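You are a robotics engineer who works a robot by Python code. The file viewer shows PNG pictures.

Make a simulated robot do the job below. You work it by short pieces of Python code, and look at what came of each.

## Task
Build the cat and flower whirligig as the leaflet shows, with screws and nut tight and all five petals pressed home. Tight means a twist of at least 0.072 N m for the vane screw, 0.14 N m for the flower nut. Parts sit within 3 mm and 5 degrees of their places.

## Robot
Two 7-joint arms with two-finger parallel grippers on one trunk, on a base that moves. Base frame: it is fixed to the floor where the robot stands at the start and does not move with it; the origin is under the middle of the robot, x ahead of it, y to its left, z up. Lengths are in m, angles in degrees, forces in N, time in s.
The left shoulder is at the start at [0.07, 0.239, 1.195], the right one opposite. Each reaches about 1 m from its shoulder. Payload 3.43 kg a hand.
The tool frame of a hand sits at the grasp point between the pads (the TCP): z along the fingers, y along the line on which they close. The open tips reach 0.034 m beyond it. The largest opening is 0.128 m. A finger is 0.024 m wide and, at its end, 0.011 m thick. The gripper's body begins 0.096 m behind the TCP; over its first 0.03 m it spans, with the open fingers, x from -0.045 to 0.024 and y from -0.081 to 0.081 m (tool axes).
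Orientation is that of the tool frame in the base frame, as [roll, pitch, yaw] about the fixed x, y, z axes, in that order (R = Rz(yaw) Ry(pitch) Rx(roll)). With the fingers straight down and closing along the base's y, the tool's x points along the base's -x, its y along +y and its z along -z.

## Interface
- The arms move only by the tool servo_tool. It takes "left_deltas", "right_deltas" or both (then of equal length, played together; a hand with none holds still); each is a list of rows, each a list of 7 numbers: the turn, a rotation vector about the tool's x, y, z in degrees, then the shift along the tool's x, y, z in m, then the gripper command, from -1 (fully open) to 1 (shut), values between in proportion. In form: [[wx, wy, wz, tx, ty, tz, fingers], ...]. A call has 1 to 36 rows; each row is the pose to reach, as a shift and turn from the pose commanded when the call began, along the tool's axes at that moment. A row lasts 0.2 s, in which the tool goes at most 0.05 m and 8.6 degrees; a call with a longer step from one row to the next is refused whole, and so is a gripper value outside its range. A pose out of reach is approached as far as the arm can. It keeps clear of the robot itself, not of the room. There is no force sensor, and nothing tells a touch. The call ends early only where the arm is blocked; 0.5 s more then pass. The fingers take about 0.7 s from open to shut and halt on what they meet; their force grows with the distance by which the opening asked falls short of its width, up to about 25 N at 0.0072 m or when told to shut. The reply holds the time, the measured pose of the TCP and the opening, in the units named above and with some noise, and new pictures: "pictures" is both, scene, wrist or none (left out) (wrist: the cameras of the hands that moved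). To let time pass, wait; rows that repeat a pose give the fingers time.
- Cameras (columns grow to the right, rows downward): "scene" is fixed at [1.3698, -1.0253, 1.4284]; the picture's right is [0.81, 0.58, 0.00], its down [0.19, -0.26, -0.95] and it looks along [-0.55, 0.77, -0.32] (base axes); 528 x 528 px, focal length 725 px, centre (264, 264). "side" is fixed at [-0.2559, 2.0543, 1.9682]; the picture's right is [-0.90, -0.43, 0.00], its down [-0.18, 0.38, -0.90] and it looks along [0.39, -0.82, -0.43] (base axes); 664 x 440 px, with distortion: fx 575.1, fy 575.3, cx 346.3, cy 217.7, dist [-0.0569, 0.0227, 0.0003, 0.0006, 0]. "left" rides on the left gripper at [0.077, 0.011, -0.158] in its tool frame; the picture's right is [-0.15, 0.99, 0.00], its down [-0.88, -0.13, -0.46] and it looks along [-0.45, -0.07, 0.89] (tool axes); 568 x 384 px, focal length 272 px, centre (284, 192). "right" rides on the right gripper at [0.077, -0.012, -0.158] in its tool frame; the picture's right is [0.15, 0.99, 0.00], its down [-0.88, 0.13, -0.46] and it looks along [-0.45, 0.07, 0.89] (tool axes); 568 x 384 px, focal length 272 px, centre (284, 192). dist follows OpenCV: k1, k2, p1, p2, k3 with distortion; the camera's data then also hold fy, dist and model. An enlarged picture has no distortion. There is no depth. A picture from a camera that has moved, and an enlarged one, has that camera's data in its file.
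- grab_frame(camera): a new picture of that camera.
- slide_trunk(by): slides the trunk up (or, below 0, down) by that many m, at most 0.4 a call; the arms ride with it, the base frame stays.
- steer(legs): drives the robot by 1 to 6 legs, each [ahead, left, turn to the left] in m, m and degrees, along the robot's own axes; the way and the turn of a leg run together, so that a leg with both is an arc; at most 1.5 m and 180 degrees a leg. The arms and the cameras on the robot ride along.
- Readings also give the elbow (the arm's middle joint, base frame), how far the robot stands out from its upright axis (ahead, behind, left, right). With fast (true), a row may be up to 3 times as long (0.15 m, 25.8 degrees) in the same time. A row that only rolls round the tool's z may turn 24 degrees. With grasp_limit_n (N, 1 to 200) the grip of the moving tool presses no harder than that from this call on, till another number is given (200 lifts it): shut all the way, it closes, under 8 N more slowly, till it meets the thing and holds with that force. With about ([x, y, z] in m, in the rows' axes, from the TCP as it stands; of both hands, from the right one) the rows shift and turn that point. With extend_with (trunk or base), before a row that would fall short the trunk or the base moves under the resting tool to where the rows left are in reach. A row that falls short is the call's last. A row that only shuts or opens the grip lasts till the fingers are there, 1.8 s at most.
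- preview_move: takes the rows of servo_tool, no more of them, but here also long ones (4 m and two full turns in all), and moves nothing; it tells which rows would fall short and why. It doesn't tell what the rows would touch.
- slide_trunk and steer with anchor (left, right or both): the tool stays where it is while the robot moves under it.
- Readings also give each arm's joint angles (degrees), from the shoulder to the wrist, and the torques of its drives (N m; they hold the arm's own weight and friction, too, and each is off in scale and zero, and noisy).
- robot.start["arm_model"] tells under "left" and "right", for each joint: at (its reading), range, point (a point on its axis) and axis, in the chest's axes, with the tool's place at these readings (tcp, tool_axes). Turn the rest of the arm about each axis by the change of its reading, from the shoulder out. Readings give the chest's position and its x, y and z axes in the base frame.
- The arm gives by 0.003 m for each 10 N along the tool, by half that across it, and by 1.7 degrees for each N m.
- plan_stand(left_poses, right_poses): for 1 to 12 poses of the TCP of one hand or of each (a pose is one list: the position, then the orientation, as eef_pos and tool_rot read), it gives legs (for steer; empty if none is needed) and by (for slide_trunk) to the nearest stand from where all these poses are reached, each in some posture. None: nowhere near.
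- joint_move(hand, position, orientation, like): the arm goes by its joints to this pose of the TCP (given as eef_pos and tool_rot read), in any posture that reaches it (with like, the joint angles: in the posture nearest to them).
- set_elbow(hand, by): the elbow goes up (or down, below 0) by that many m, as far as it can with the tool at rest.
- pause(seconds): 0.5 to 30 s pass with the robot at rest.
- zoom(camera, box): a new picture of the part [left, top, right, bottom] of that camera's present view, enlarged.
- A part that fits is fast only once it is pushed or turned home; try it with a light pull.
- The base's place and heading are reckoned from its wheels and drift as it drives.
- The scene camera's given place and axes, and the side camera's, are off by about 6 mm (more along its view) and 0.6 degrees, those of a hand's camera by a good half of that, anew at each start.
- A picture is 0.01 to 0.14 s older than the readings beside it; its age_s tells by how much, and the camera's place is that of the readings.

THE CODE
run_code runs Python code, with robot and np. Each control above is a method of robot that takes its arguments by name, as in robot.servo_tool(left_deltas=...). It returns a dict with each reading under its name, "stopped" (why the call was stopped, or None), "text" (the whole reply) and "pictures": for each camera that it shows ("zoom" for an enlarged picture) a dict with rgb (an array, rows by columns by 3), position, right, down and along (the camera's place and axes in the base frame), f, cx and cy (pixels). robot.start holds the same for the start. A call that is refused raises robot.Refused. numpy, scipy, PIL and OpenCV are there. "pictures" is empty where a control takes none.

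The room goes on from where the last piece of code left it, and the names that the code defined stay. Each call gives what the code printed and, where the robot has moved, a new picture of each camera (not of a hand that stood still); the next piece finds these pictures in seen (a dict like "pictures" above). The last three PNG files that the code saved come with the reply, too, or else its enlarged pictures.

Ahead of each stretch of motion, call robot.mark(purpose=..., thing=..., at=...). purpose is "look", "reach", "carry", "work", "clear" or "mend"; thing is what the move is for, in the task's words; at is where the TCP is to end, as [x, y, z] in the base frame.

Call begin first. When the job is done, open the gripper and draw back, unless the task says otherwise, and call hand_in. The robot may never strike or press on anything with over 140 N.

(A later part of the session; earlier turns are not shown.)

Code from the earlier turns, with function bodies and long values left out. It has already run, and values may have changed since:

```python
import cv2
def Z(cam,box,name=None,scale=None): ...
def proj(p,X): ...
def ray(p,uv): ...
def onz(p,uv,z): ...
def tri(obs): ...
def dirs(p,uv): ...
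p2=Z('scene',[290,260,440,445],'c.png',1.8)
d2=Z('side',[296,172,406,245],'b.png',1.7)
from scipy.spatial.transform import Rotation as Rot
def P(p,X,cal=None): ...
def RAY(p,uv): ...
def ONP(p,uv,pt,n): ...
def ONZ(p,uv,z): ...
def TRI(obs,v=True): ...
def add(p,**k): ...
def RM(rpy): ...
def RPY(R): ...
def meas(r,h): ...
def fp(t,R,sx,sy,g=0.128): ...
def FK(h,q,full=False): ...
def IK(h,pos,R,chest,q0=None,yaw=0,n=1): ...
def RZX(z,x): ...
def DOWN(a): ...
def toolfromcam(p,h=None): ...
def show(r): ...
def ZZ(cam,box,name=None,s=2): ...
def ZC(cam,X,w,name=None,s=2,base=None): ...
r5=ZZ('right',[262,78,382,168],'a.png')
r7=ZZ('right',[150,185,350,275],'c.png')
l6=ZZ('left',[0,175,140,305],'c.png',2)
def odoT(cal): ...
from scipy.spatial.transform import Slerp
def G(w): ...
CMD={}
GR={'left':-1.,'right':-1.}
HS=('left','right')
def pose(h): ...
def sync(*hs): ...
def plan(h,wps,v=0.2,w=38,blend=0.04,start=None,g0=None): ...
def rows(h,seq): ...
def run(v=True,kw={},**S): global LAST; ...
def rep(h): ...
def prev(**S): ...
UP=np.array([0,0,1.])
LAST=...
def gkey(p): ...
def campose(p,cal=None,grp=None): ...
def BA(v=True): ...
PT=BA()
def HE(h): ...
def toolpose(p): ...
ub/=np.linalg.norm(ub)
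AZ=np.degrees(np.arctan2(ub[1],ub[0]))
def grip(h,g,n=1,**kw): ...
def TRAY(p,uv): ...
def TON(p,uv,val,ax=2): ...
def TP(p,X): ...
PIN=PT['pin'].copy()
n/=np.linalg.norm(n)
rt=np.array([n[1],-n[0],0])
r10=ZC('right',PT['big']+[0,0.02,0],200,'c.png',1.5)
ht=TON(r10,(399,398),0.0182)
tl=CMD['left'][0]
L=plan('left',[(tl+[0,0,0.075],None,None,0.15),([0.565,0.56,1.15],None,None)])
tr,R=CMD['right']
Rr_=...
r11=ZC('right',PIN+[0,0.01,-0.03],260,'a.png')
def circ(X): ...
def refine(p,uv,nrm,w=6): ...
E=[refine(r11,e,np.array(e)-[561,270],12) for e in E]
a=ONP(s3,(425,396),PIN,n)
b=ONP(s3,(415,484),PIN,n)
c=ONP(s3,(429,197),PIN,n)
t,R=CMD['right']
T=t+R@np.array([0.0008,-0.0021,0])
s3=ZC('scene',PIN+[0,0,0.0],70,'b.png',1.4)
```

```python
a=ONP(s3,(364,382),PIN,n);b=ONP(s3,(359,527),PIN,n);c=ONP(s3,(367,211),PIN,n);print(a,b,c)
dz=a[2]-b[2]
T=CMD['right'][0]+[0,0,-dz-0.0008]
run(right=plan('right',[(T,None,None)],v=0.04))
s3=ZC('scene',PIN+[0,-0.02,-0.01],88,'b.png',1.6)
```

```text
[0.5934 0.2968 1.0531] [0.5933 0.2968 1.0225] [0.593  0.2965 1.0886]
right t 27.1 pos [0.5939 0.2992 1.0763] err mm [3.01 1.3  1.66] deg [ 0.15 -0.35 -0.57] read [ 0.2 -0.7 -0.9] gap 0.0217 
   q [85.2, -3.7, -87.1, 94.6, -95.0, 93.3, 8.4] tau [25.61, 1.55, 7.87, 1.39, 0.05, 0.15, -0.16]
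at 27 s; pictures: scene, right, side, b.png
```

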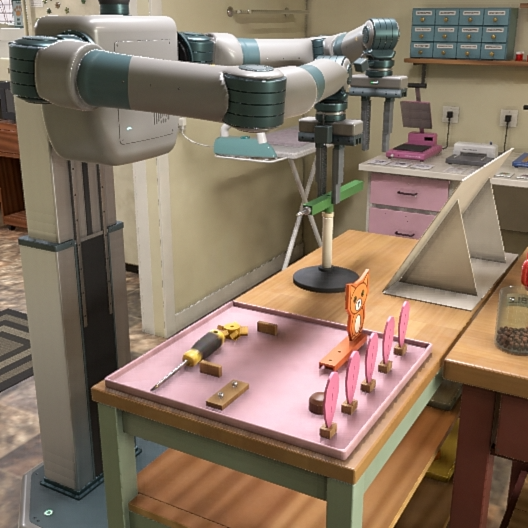

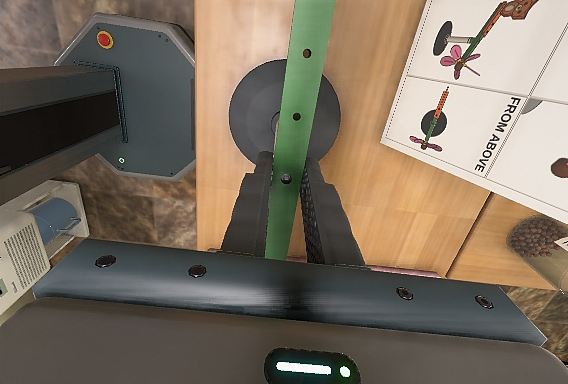

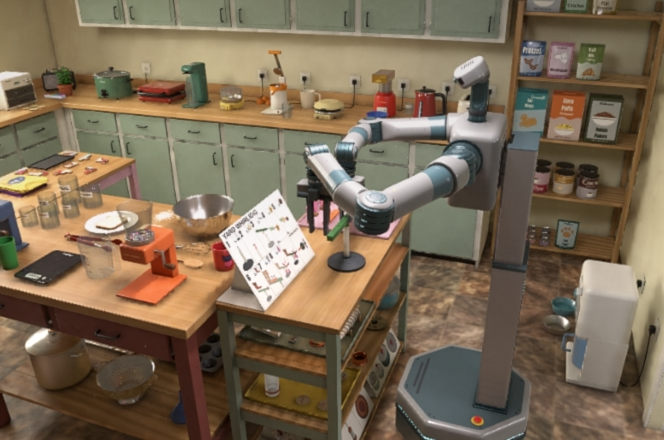

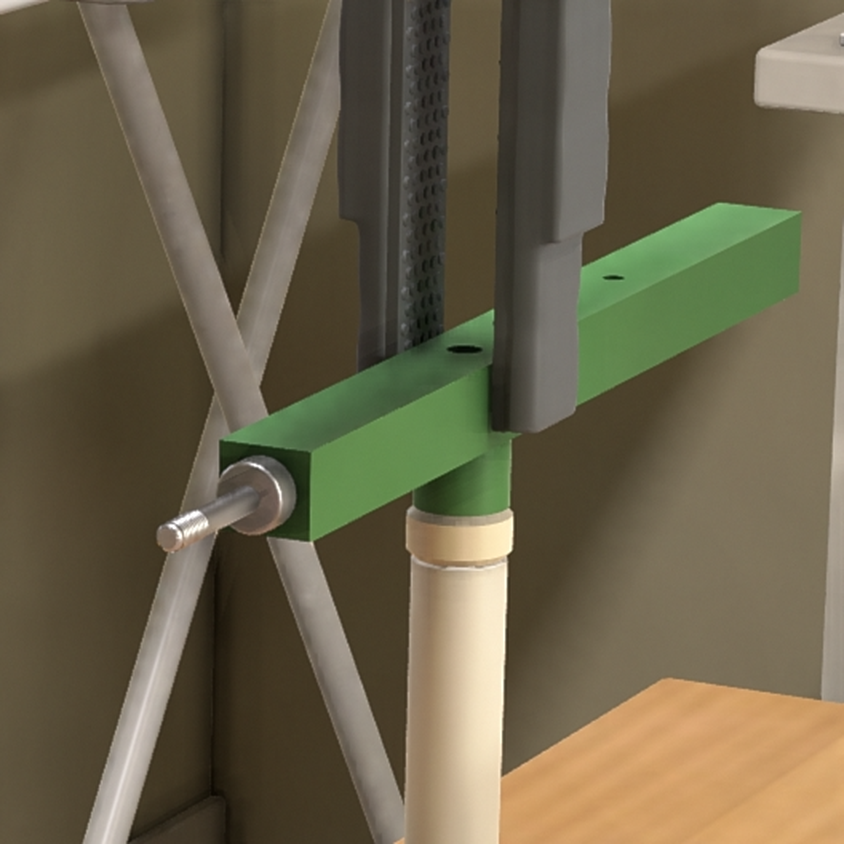

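```python
HC=PT['hub']
S=[[(362,73),(457,97)],[(527,188),(529,284)],[(470,378),(388,412)],[(285,391),(222,319)],[(213,209),(261,122)]]
for a,b in S:
    a=ONZ(r5,a,0.876)-HC;b=ONZ(r5,b,0.876)-HC;m=(a+b)/2;print(np.degrees(np.arctan2(m[1],m[0])),np.linalg.norm(m[:2]),np.linalg.norm(a-b))
print('hub r',np.linalg.norm(ONZ(r5,(456,260),HC[2])-HC),'bore',np.linalg.norm(ONZ(r5,(392,260),HC[2])-HC))
print('support',ONZ(r5,(575,480),0.886),'butt',ONZ(r5,(142,205),0.882))
def wait(h,n): return [(*CMD[h],GR[h])]*n
tr,R=CMD['right']
robot.mark(purpose='clear',thing='beam',at=[float(x) for x in tr+[0,0,0.05]])
grip('right',G(0.036))
Rr_=plan('right',[(tr+[0,0,0.05],None,None,0.12),(HC+[0,0.06,0.22],None,G(0.08)),(HC+[0,0,0.085],DOWN(AZ),None)],v=0.22)
HOLD=np.r_[PIN[:2],1.076]-0.065*ub
L=wait('left',4)+plan('left',[(HOLD+[0,0.03,0.07],None,G(0.045)),(HOLD+[0,0,0.035],None,None,0.1)],v=0.18)
robot.mark(purpose='reach',thing='hub (right) and beam (left)',at=[float(x) for x in HC+[0,0,0.016]])
run(left=L,right=Rr_)
r12=ZC('right',HC,130,'a.png')
l10=ZC('left',HOLD-0.03*ub+[0,0,-0.02],280,'b.png')
```

```text
-177.979655641815 0.029054281896167967 0.017500604282033847
109.05505956191887 0.02885682770523041 0.017026911466494925
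38.12058416040391 0.029005174257510653 0.016519663763995916
-33.8452308968728 0.028670512258944115 0.017812400872641226
-106.53926039433995 0.028582798380629933 0.017295000066308547
hub r 0.01476629028434286 bore 0.0032743362436914317
support [ 0.6401 -0.019   0.886 ] butt [ 0.6127 -0.109   0.882 ]
right t 27.9 pos [0.5953 0.2989 1.0726] err mm [ 4.42  0.98 -2.02] deg [ 0.13 -0.32 -0.5 ] read [-2.1 -1.1 -0.1] gap 0.0358 
   q [85.0, -3.6, -87.3, 94.7, -95.3, 93.2, 8.4] tau [28.73, -0.56, 9.89, 1.98, 0.1, 0.03, -0.2]
left t 32.3 pos [0.5994 0.2323 1.1086] err mm [-1.02  0.09 -2.39] deg [ 0.07 -0.17 -0.14] read [ 1.3  2.4 -0.9] gap 0.0446 
   q [83.8, 30.7, -80.5, 122.3, -91.6, 98.2, 0.8] tau [22.38, 2.41, 9.65, 0.0, -0.33, -0.08, -0.26]
right t 32.3 pos [ 0.6137 -0.0657  0.9699] err mm [ 2.81  0.84 -1.4 ] deg [-0.03 -0.14 -0.46] read [-1.4  0.6  0.6] gap 0.0801 
   q [71.1, 46.5, -88.9, 126.3, -108.2, 87.4, -9.6] tau [22.47, 4.63, 7.62, 3.46, 0.15, 0.04, -0.21]
at 32 s; pictures: scene, right, left, side, a.png, b.png
```

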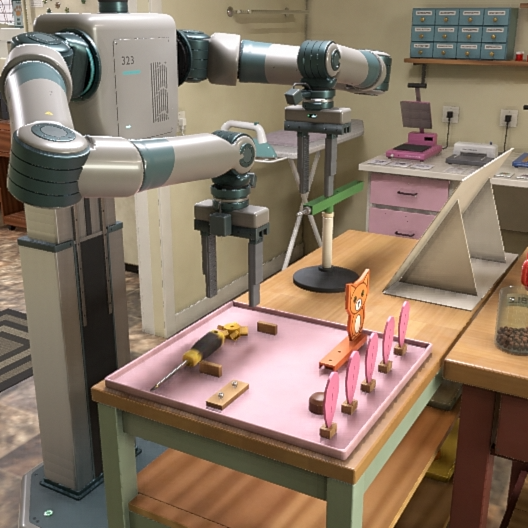

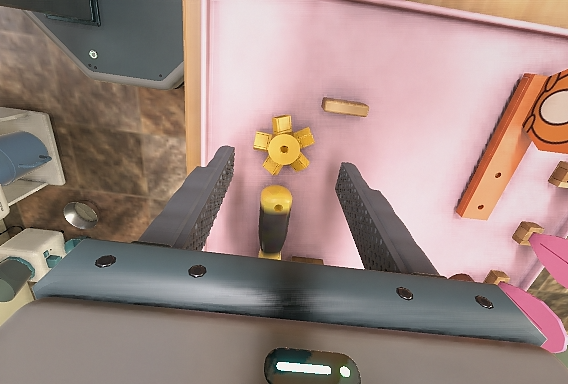

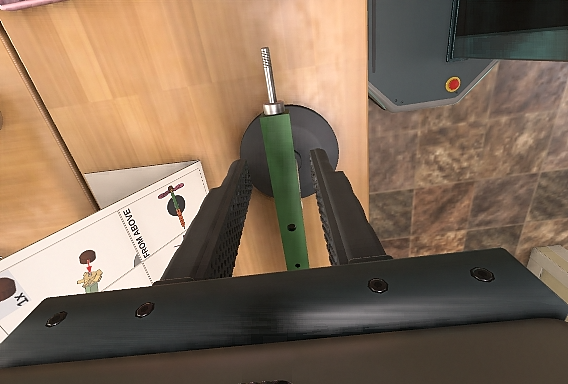

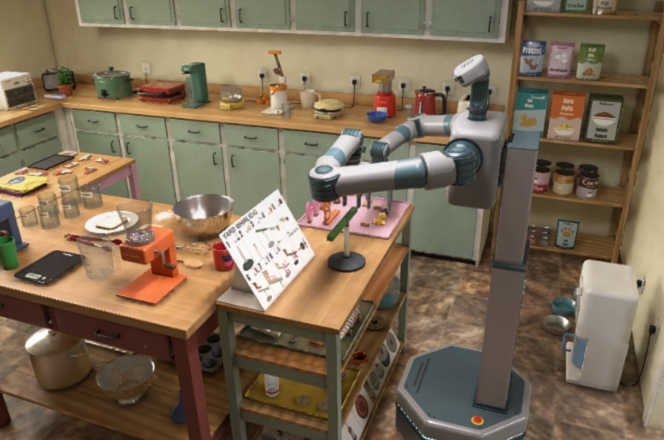

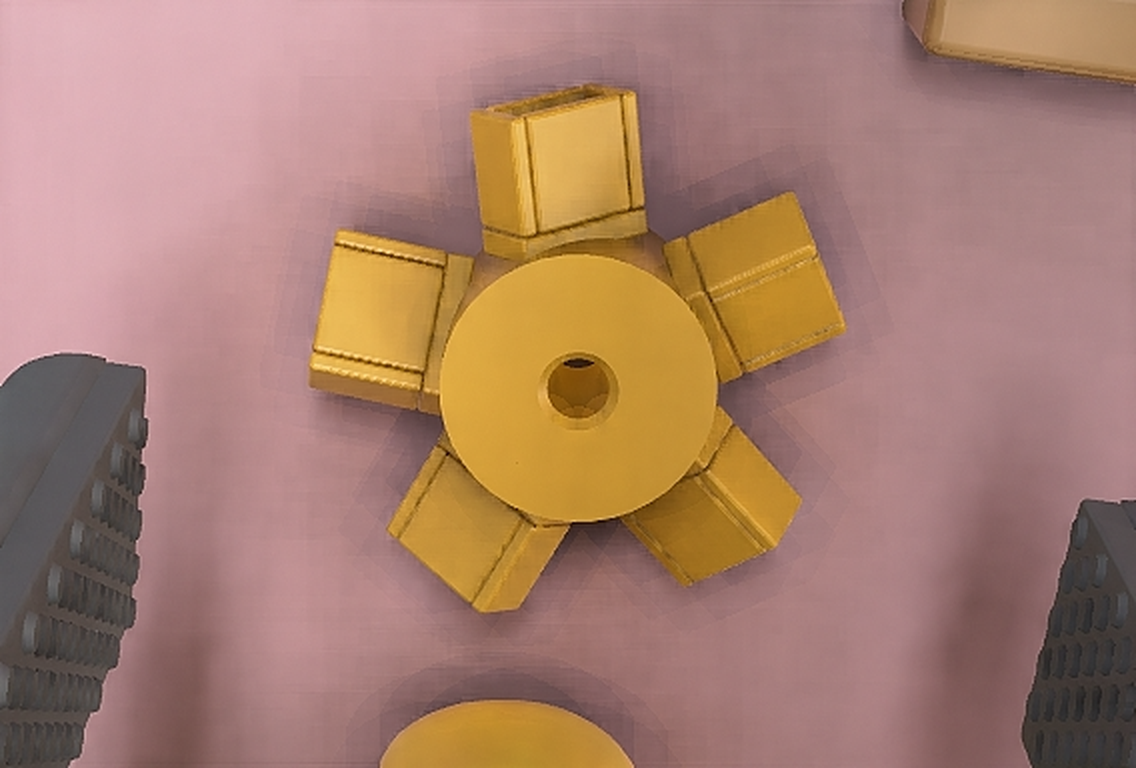

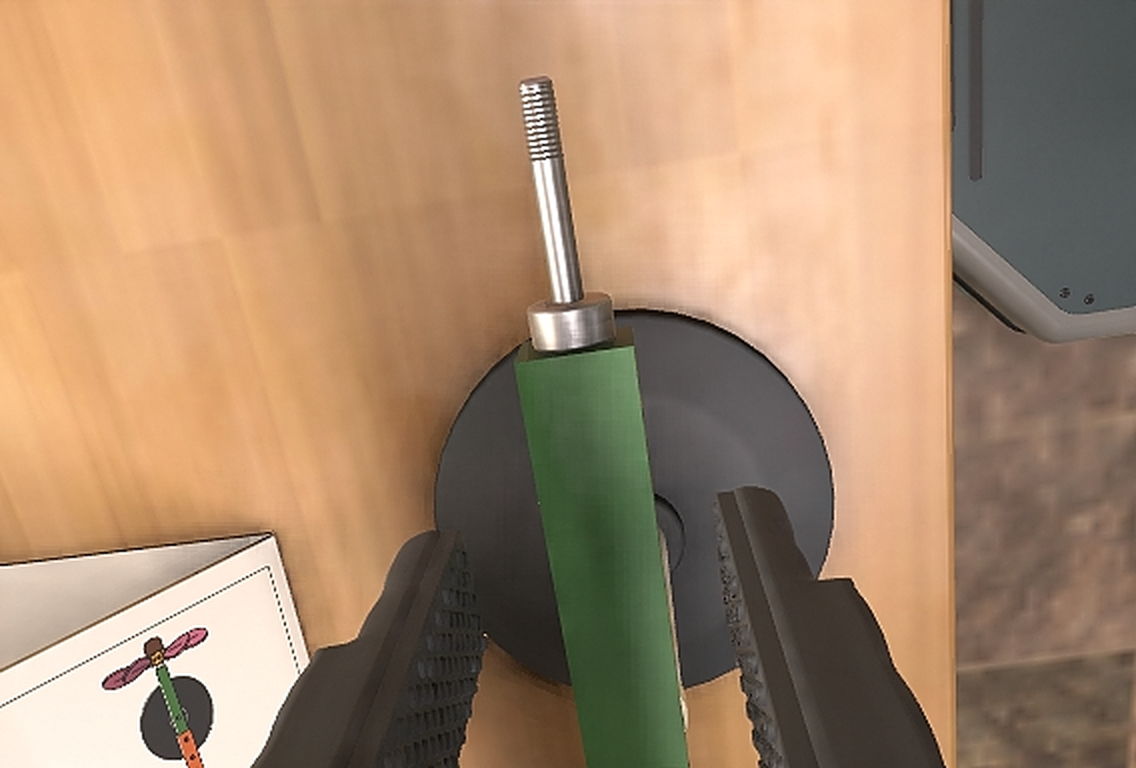

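```python
def fixrot(h,deg): CMD[h]=(CMD[h][0],Rot.from_rotvec(np.radians(deg)).as_matrix()@CMD[h][1])
for h in HS: print(h,np.degrees(Rot.from_matrix(meas(LAST,h)[1]@CMD[h][1].T).as_rotvec()))
fixrot('right',[0.03,-0.15,-0.42]);fixrot('left',[0.12,-0.15,-0.2])
t,R=CMD['right'];zt=t[2]-0.0008-HC[2]
c=TON(r12,(579,390),zt);print('hub in tool',c)
tn=HC-R@c;print('resync',(tn-t)*1000);CMD['right']=(tn,R)
S=[[(339,229),(309,387)],[(471,111),(636,91)],[(793,192),(846,329)],[(801,498),(689,586)],[(519,608),(387,530)]]
az=[]
for a,b in S:
    a=R@TON(r12,a,zt+0.01)+tn-HC;b=R@TON(r12,b,zt+0.01)+tn-HC;m=(a+b)/2;az.append(np.degrees(np.arctan2(m[1],m[0])));print(az[-1],np.linalg.norm(m[:2]))
a0=np.mean([(a+72*i)%360 for i,a in enumerate(az)]);print('socket azimuth',a0)
t,R=CMD['left'];zt=t[2]-0.0015-1.058
a=TON(l10,(516,363),zt);b=TON(l10,(635,346),zt);tip=TON(l10,(535,78),zt+0.0098);print(a,b,np.linalg.norm(a-b),tip,TON(dict(seen['left'],cam='left',s=1),(291.5,227.5),zt))
```

```text
left [ 0.0211 -0.1989 -0.1333]
right [ 0.1099 -0.0891 -0.3334]
hub in tool [-0.0011 -0.0016  0.0842]
resync [ 1.2341  1.1793 -0.7959]
-177.935660177921 0.02854377764698313
109.41558984853013 0.02851538686620195
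37.22191950898407 0.0285562660685643
-34.328370229032586 0.028824752368651906
-106.01054895221952 0.028728124029328325
socket azimuth 181.67258599966823
[ 0.0357 -0.0096  0.0515] [0.0355 0.0123 0.0515] 0.021892049956106496 [0.0806 0.0013 0.0613] [-0.0643  0.0003  0.0515]
at 32 s; pictures: none, as the robot has not moved
```

```python
t,R=CMD['left'];Rl=R@Rot.from_euler('z',0.5,degrees=True).as_matrix();Rl=DOWN(np.degrees(np.arctan2(Rl[1,0],Rl[0,0])))
HOLD=t+R@np.array([0,0.001,0.0335])
Th=np.r_[HC[:2],0.8660+0.002+0.034]
run(left=plan('left',[(HOLD,Rl,G(0.036))],v=0.06),right=plan('right',[(Th+[0,0,0.03],DOWN(91.7),G(0.072)),(Th,None,None,0.06)],v=0.1))
run(left=[(*CMD['left'],1.)],right=[(*CMD['right'],1.)])
r13=ZC('right',HC,150,'a.png')
l11=ZC('left',HOLD-0.05*ub+[0,0,-0.02],260,'b.png')
```

```text
left t 34.0 pos [0.5976 0.2328 1.0775] err mm [-1.88  0.62  0.01] deg [ 0.08 -0.07  0.02] read [ 2.1  0.8 -3. ] gap 0.0357 
   q [80.9, 30.9, -82.4, 122.3, -95.3, 96.7, -0.1] tau [22.44, 2.76, 9.69, 0.63, -0.25, -0.04, -0.2]
right t 34.0 pos [ 0.6119 -0.066   0.9015] err mm [ 0.99  0.55 -0.5 ] deg [-0.42 -0.15  0.23] read [-0.  -0.5  0.5] gap 0.073 
   q [64.5, 45.2, -91.4, 121.6, -116.0, 83.3, -7.7] tau [22.38, 5.81, 7.07, 4.72, 0.03, -0.02, -0.07]
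left t 35.0 pos [0.5977 0.2325 1.0775] err mm [-1.77  0.3   0.  ] deg [ 0.07 -0.02 -0.  ] read [ 2.1  0.8 -3. ] gap 0.0211 
   q [80.9, 30.9, -82.3, 122.2, -95.3, 96.7, -0.1] tau [22.55, 2.64, 9.72, 0.92, -0.23, -0.09, -0.24]
right t 35.0 pos [ 0.612  -0.0658  0.9024] err mm [1.11 0.7  0.38] deg [-0.29  0.02  0.22] read [-0.1 -1.7 -0.2] gap 0.0569 
   q [64.5, 45.2, -91.3, 121.5, -115.8, 83.3, -7.9] tau [22.24, 5.36, 7.03, 4.35, 0.08, -0.08, -0.22]
at 35 s; pictures: scene, right, left, side, a.png, b.png
```

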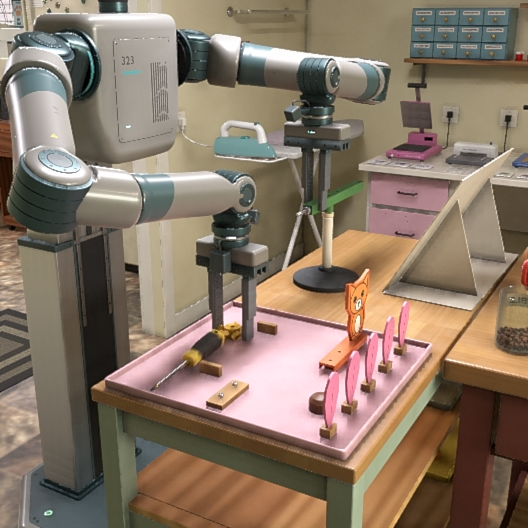

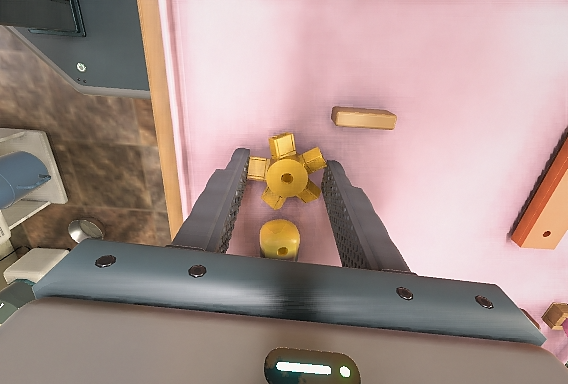

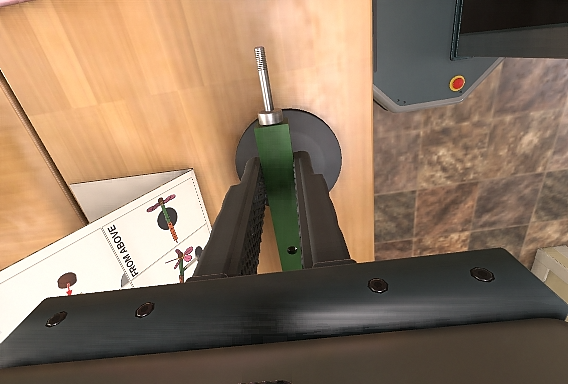

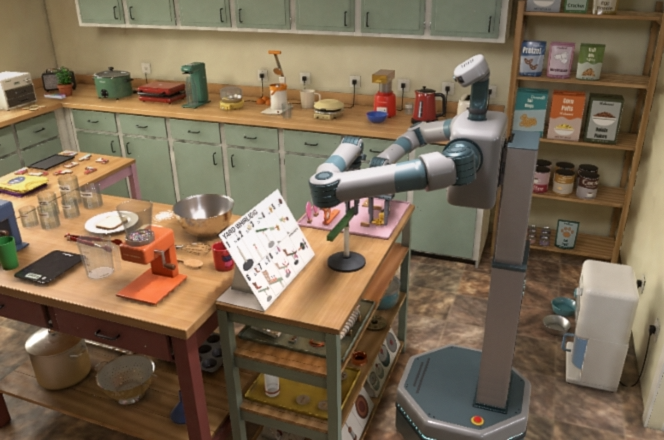

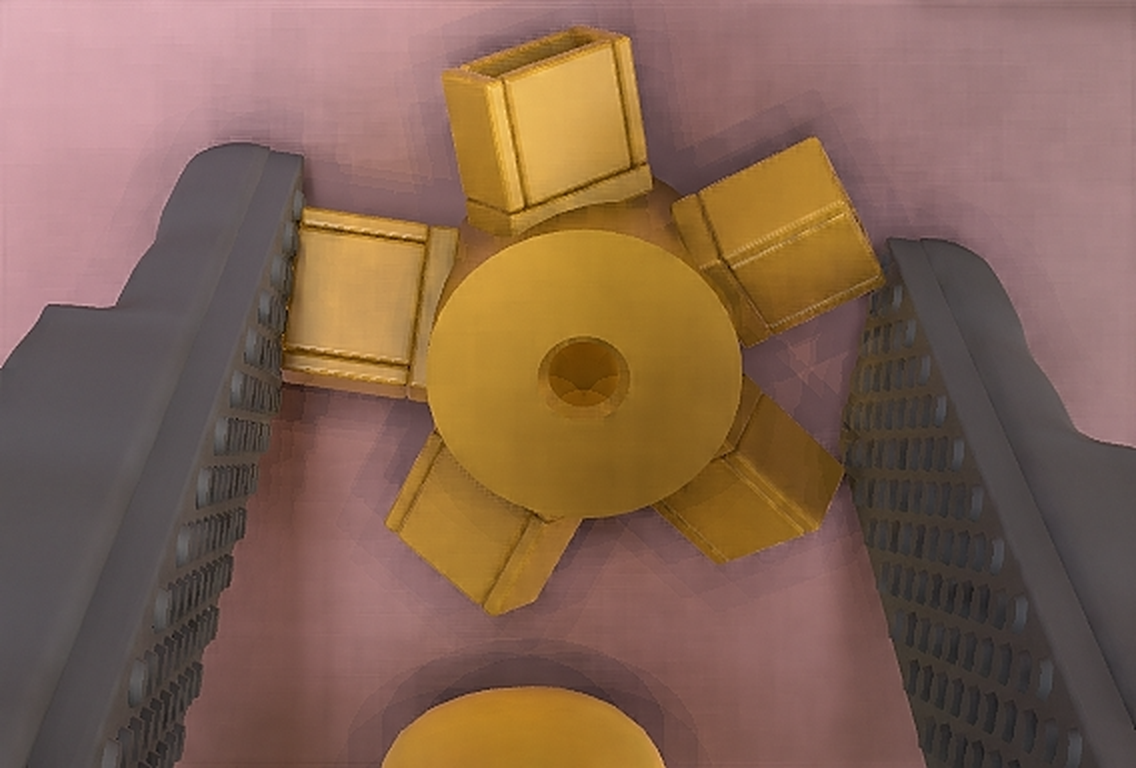

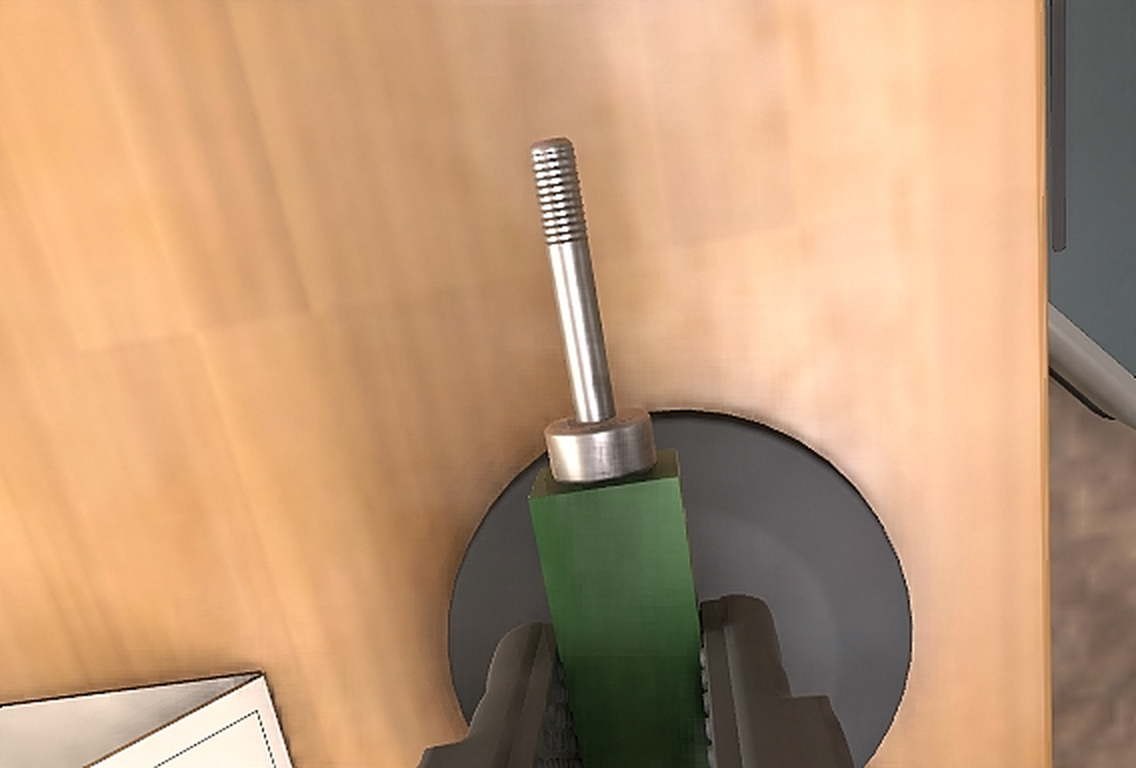

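```python
hc=TON(r13,(584,377),0.0157);print(hc)
t,R=CMD['left'];zt=t[2]-0.0012-1.0482
tip=TON(l11,(551,139),zt);col=TON(l11,(598,428),zt);print(tip,col,TON(l11,(566,241),zt-0.003),TON(l11,(528,498),zt-0.0098),TON(l11,(679,477),zt-0.0098))
print('world',t+R@tip,t+R@col)
azb=np.degrees(np.arctan2(R[1,0],R[0,0]))+180;print(azb)
ub=np.array([np.cos(np.radians(azb)),np.sin(np.radians(azb)),0]);vb=np.array([ub[1],-ub[0],0])
TIP=np.r_[PIN[:2],1.0482]-0.1448*ub;print(TIP)
def HOR(roll): return RZX(ub,np.cos(np.radians(roll))*UP+np.sin(np.radians(roll))*vb)
Rh=HOR(18)
T=TIP-0.014*ub-Rh@np.r_[hc[:2],0.036]
tr,R=CMD['right']
Rm=Slerp([0,1],Rot.from_matrix([R,Rh]))(0.85).as_matrix()
Rr_=plan('right',[(tr+[0,0,0.05],None,None,0.1),(T-0.06*ub+[0,0,-0.005],Rm,None),(T-0.02*ub,Rh,None,0.1),(T,None,None,0.06)])
print(len(Rr_));prev(right=Rr_)
robot.mark(purpose='carry',thing='hub',at=[float(x) for x in T])
run(right=Rr_)
r14=ZC('right',TIP,130,'a.png')
l12=ZC('left',TIP,170,'b.png')
s4=ZC('scene',TIP,70,'c.png',1.6)
```

```text
[ 0.0005 -0.0001  0.0157]
[0.0807 0.     0.0281] [ 0.0426 -0.0001  0.0281] [0.0683 0.     0.0251] [ 0.0361 -0.011   0.0183] [0.036  0.0109 0.0183]
world [0.6071 0.1518 1.0494] [0.6036 0.1898 1.0494]
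95.43349455441616
[0.6072 0.1527 1.0482]
18
every row is in reach
right t 39.1 pos [0.6128 0.1027 1.0475] err mm [ 0.99 -0.21 -0.21] deg [-0.2  -0.04  0.09] read [-1.4  1.4 -0.6] gap 0.0569 
   q [30.0, 44.3, -54.4, 110.0, -42.6, 37.7, -69.8] tau [17.62, 10.74, 7.17, 7.15, 0.72, -0.12, -0.16]
at 39 s; pictures: scene, right, side, a.png, b.png, c.png
```

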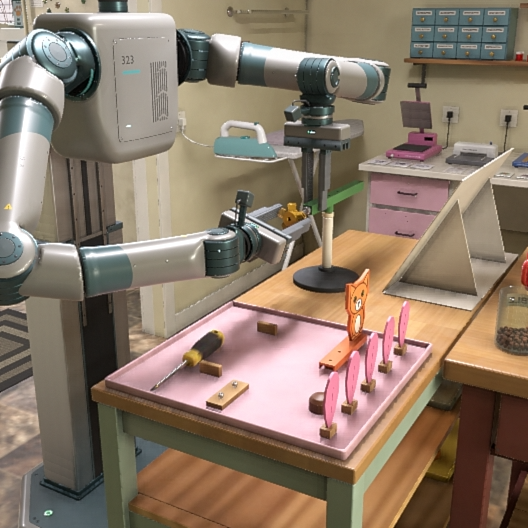

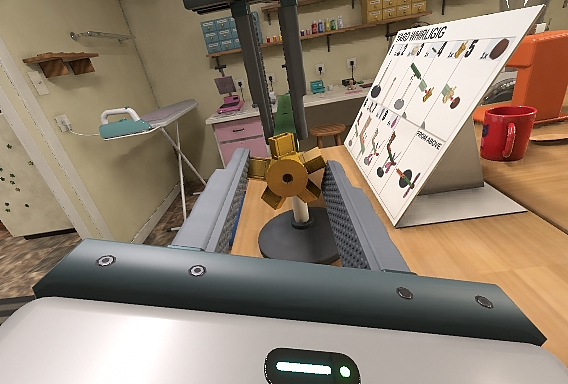

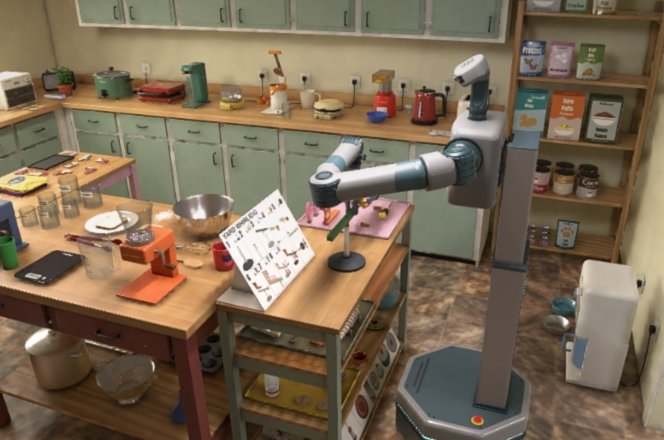

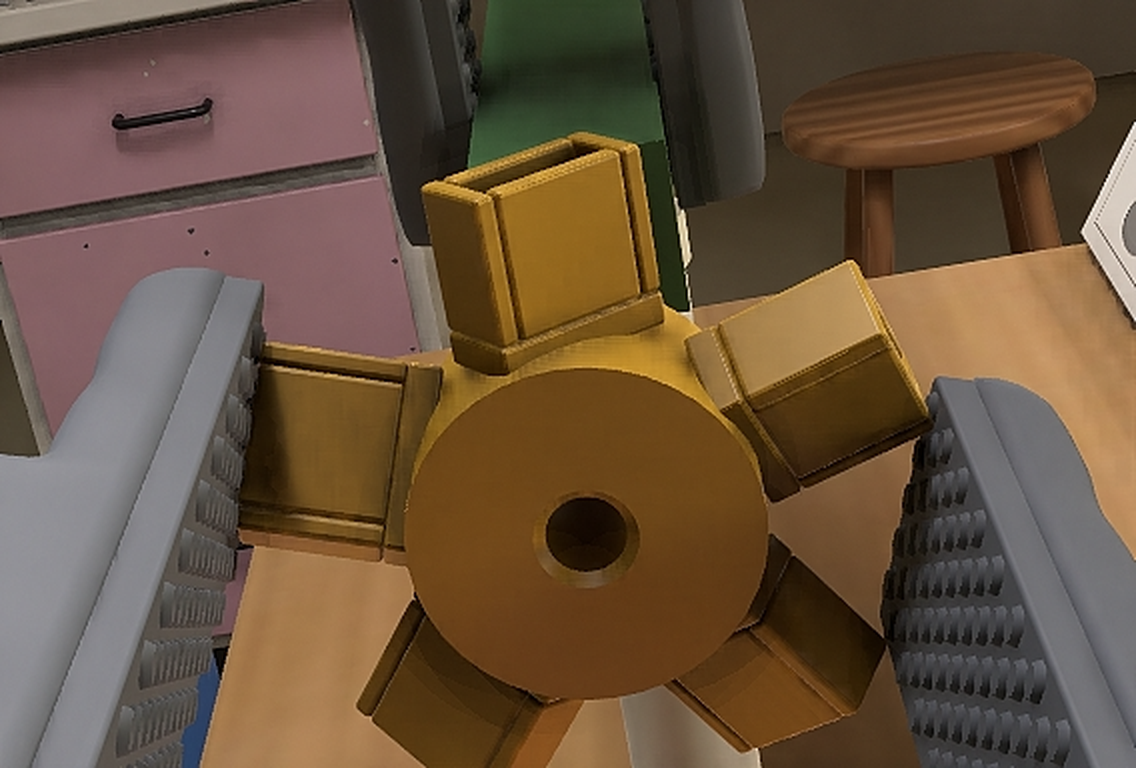

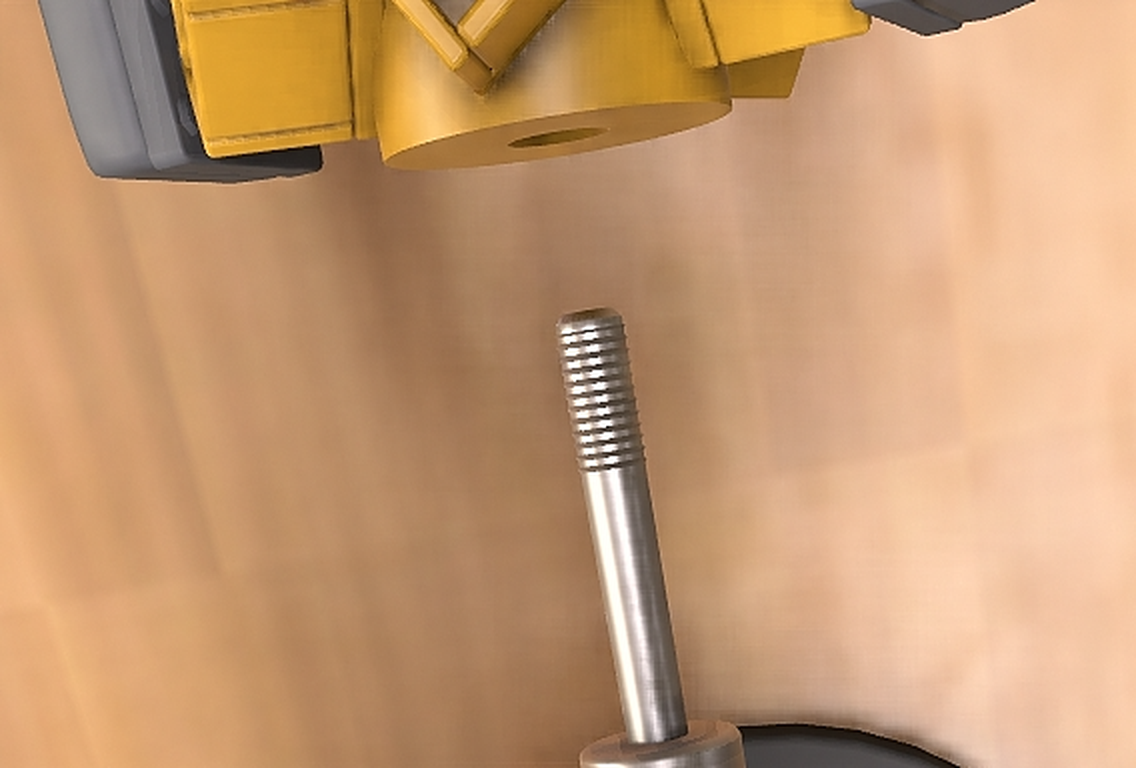

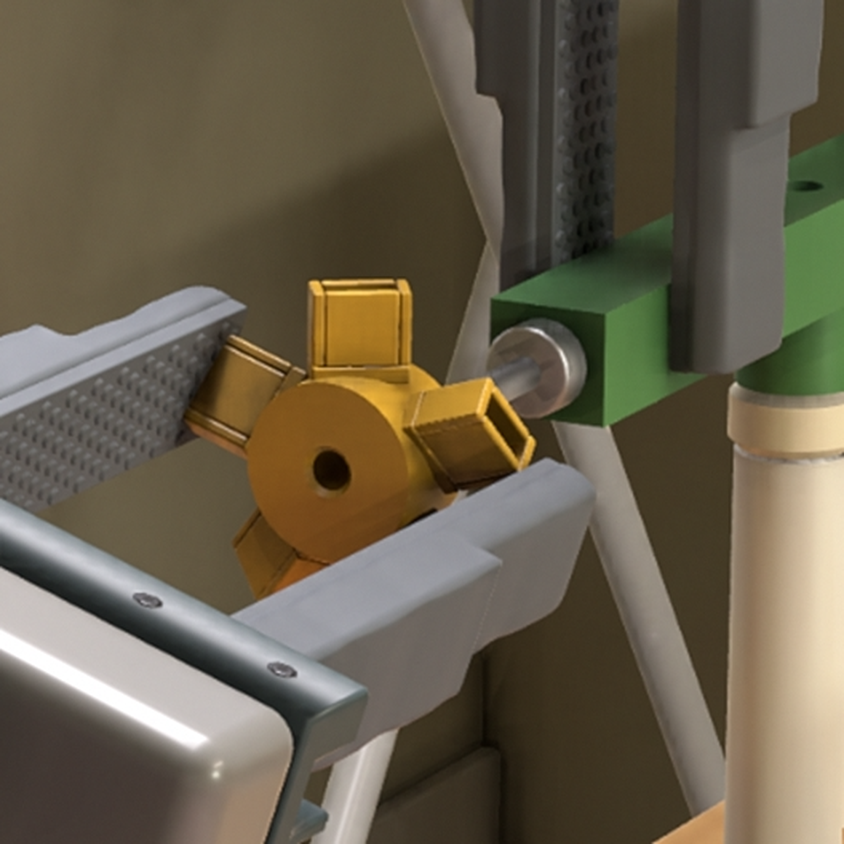

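```python
ZT=0.0281
hb=TON(l12,(558,136),ZT);tp=TON(l12,(589,314),ZT);print(hb,tp,np.linalg.norm(TON(l12,(384,162),ZT)-TON(l12,(731,109),ZT)))
print('hub in right tool',TON(r14,(587,538),0.0157))
Rl=CMD['left'][1];off=Rl@(hb-tp);print('offset across',off@vb)
f=ONP(s4,(331,471),TIP+vb*(off@vb),vb);print('hub front',f,(f-TIP)@ub)
f2=ONP(s4,(331,471),TIP+ub*(off@ub-0.020),ub);print('hub front 2',f2,(f2-TIP)@vb)
print('axle tip (before)',ONP(s3,(170,538),TIP,vb),ONP(s3,(170,538),TIP,ub))
for uv in[(604,314),(604,428)]: print(ONP(s4,uv,TIP+vb*0.011,vb),ONP(s4,uv,TIP+0.0447*ub,ub))
```

```text
[ 0.0938 -0.0001  0.0281] [0.0804 0.     0.0281] 0.029628381944329037
hub in right tool [ 0.0004 -0.      0.0157]
offset across 0.00012051063677022239
hub front [0.6104 0.1199 1.0482] -0.03297993792749171
hub front 2 [0.6107 0.1195 1.0484] 0.0003330429019704183
axle tip (before) [0.607  0.1548 1.0482] [0.6083 0.1528 1.0489]
[0.614  0.197  1.0592] [0.6132 0.1982 1.0588]
[0.6139 0.198  1.0391] [0.6138 0.1982 1.0391]
at 39 s; pictures: none, as the robot has not moved
```

```python
T=CMD['right'][0]+[0,0,0.0007]
run(right=plan('right',[(T+0.008*ub,None,None),(T+0.021*ub,None,None)],v=0.03))
l12=ZC('left',TIP,170,'b.png',1.4)
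s4=ZC('scene',TIP,70,'c.png',1.3)
```

```text
right t 40.4 pos [0.6108 0.1236 1.0496] err mm [ 0.96 -0.2   1.2 ] deg [-0.08 -0.02  0.16] read [-0.5  1.  -0.3] gap 0.0569 
   q [31.4, 42.3, -56.3, 110.3, -44.8, 35.4, -67.9] tau [18.69, 8.95, 6.25, 7.4, 0.72, -0.04, -0.18]
at 40 s; pictures: scene, right, side, b.png, c.png
```

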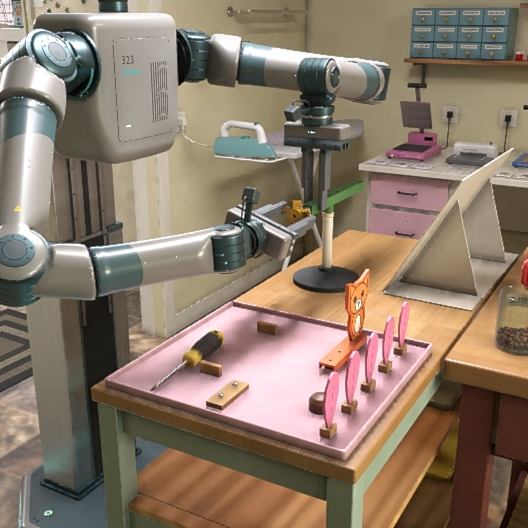

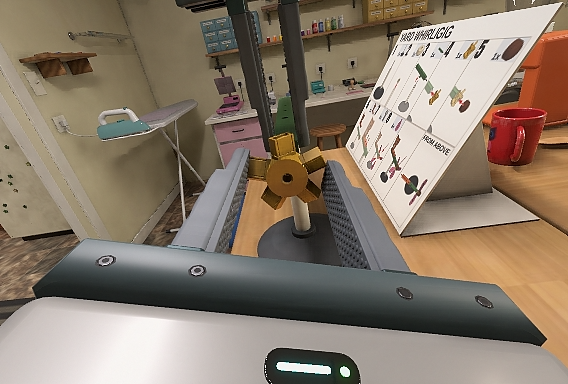

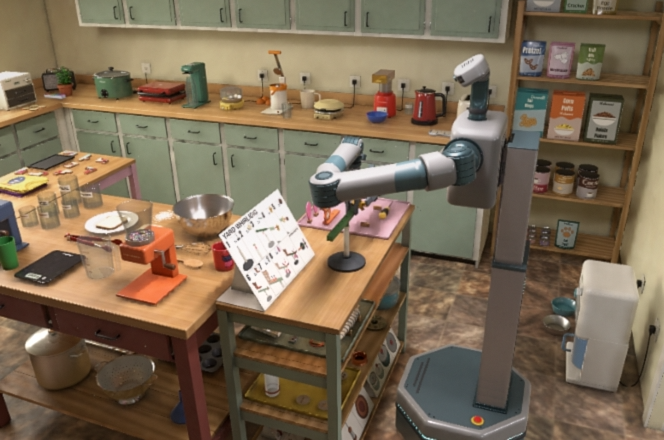

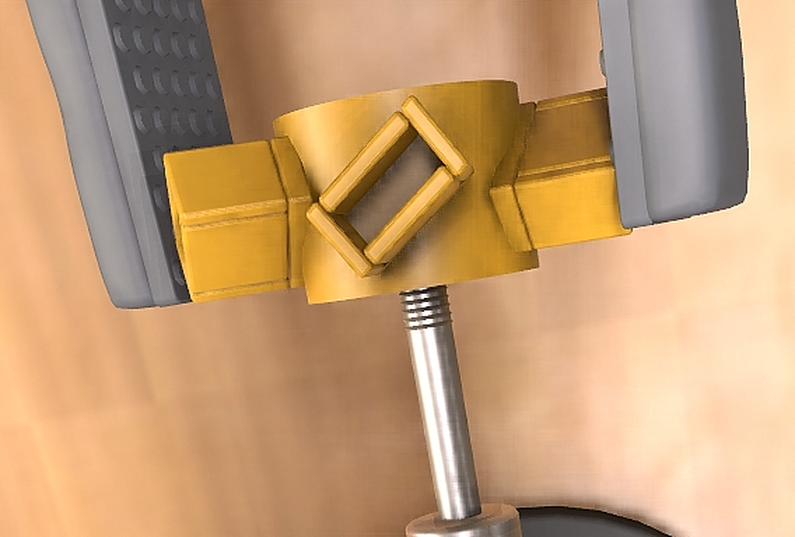

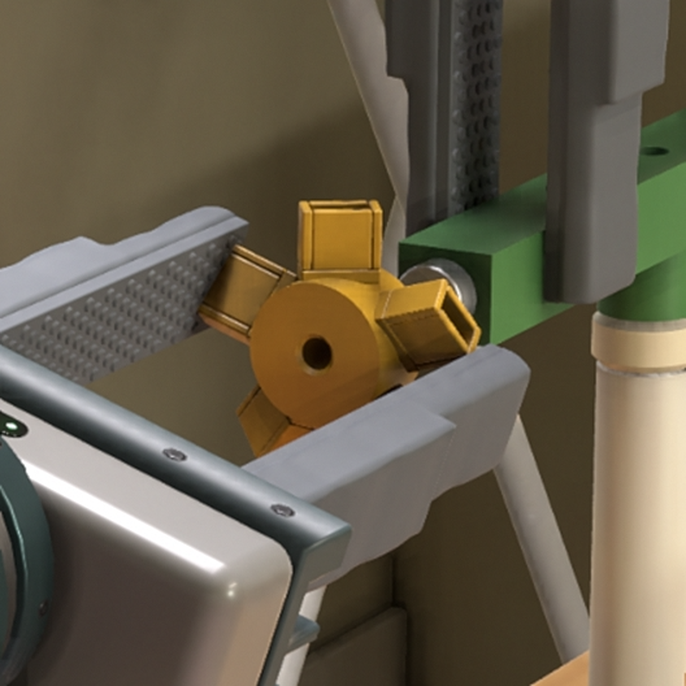

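```python
Q=[TON(l12,uv,ZT-0.0286) for uv in[(412,94),(473,172),(367,279),(305,210)]];print(np.array(Q))
e=(Q[0]-Q[3]+Q[1]-Q[2])/2;print('long',np.linalg.norm(e),np.degrees(np.arctan2(e[1],e[0])),'short',np.linalg.norm((Q[1]-Q[0]+Q[2]-Q[3])/2))
Qi=[TON(l12,uv,ZT-0.0286) for uv in[(411,128),(444,166),(364,251),(332,214)]];print(np.array(Qi),np.linalg.norm(Qi[0]-Qi[3]),np.linalg.norm(Qi[0]-Qi[1]))
bk=(TON(l12,(309,304),ZT)+TON(l12,(538,268),ZT))/2;print('back',bk,'front',(TON(l12,(274,120),ZT)+TON(l12,(517,84),ZT))/2)
d=bk[0]-0.0428
run(right=plan('right',[(CMD['right'][0]+(d+0.0003)*ub,None,None)],v=0.04))
l12=ZC('left',TIP+0.02*ub,170,'b.png',1.6)
```

```text
[[ 0.0906  0.0042 -0.0005]
 [ 0.083   0.0092 -0.0005]
 [ 0.0748 -0.0037 -0.0005]
 [ 0.0821 -0.0088 -0.0005]]
long 0.015402757784989845 57.169899451221184 short 0.009027433011193308
[[ 0.0877  0.0036 -0.0005]
 [ 0.0839  0.0063 -0.0005]
 [ 0.0775 -0.0034 -0.0005]
 [ 0.0813 -0.0061 -0.0005]] 0.011577248814233568 0.004693098897861703
back [ 0.0729 -0.0001  0.0281] front [0.093  0.0002 0.0281]
right t 41.8 pos [0.6071 0.1522 1.0487] err mm [ 0.16 -1.86  0.32] deg [-0.2   0.06  0.11] read [-0.6  1.5 -0.4] gap 0.0569 
   q [33.7, 39.7, -59.6, 110.3, -47.1, 31.9, -65.9] tau [19.45, 6.39, 5.72, 7.98, 0.84, -0.09, -0.21]
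at 42 s; pictures: scene, right, side, b.png
```

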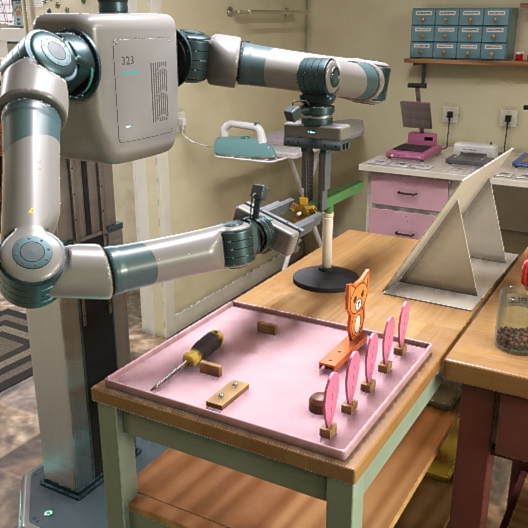

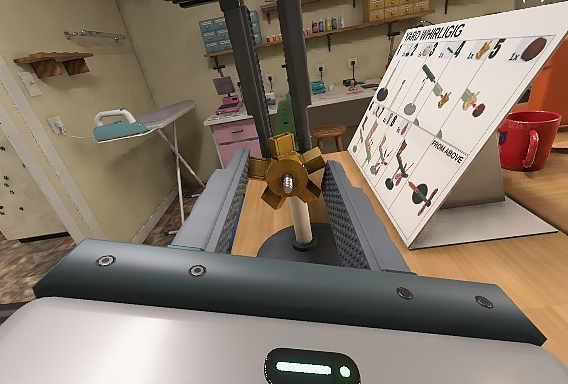

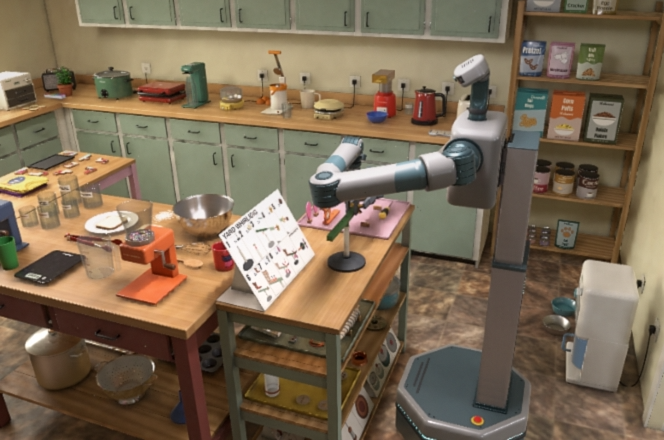

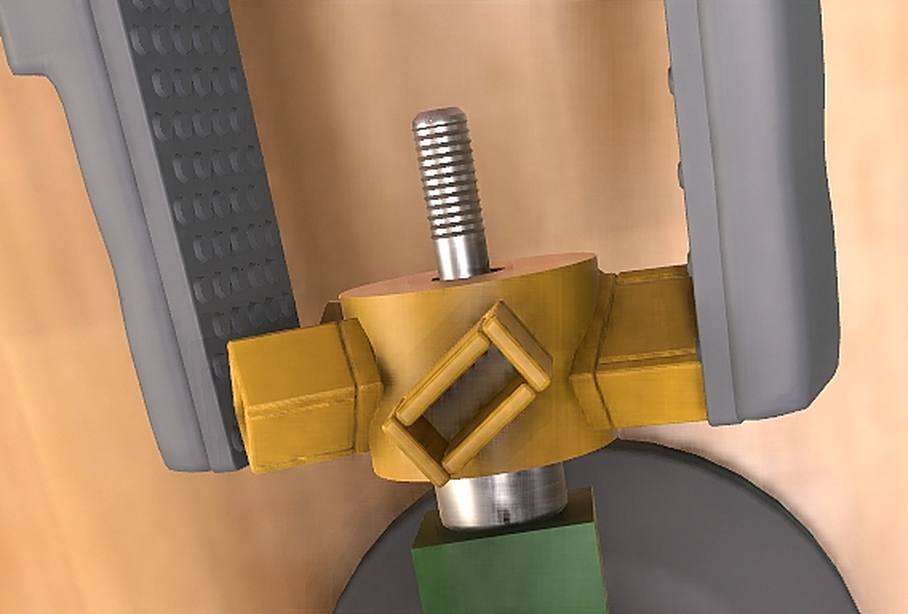

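```python
fr=(TON(l12,(340,295),ZT)+TON(l12,(597,257),ZT))/2;print('hub front',fr,'tip',TON(l12,(436,111),ZT))
t,R=CMD['right'];HUBF=t+R@np.array([0.0004,0,0.0157]);print(HUBF)
NUT=TRI([(r7,(259,397)),(l6,(301,455)),(d2,(420,272)),(p2,(240,696))])
robot.mark(purpose='clear',thing='hub',at=[float(x) for x in t-0.06*ub])
grip('right',G(0.075))
Rn=DOWN(186)
Rm=Slerp([0,1],Rot.from_matrix([R,Rn]))(0.7).as_matrix()
Rr_=plan('right',[(t-0.055*ub,None,None,0.12),([0.76,-0.14,1.07],Rm,None),(np.r_[NUT[:2],1.01],Rn,G(0.055)),(np.r_[NUT[:2],0.965],None,None,0.1)],v=0.22)
print(len(Rr_));prev(right=Rr_)
robot.mark(purpose='reach',thing='flower nut',at=[float(NUT[0]),float(NUT[1]),0.905])
run(right=Rr_)
r15=ZC('right',NUT,130,'a.png')
l12=ZC('left',TIP+0.02*ub,170,'b.png',1.3)
```

```text
hub front [0.0636 0.0002 0.0281] tip [ 0.0806 -0.0003  0.0281]
[0.6056 0.1697 1.0488]
[ 0.8787 -0.195   0.8886] [array([ 0.9, -1.1]), array([-2. ,  6.2]), array([5.7, 2.7]), array([5.4, 0.3])]
right t 42.3 pos [0.6074 0.1534 1.0479] err mm [ 0.42 -0.64 -0.51] deg [-0.24 -0.02  0.16] read [-0.8  1.   1.5] gap 0.0748 
   q [33.8, 39.6, -59.7, 110.3, -47.1, 31.8, -65.8] tau [19.62, 6.93, 6.76, 6.7, 0.7, -0.1, -0.22]
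23
every row is in reach
right t 47.5 pos [ 0.8801 -0.1938  0.9662] err mm [1.32 1.22 1.16] deg [-0.04  0.17 -0.04] read [-0.1 -0.7  0.3] gap 0.0561 
   q [69.6, 39.5, -72.1, 69.8, -106.3, 88.8, -152.0] tau [29.99, 5.0, 7.41, 3.17, 0.09, -0.14, -0.07]
at 48 s; pictures: scene, right, side, a.png, b.png
```

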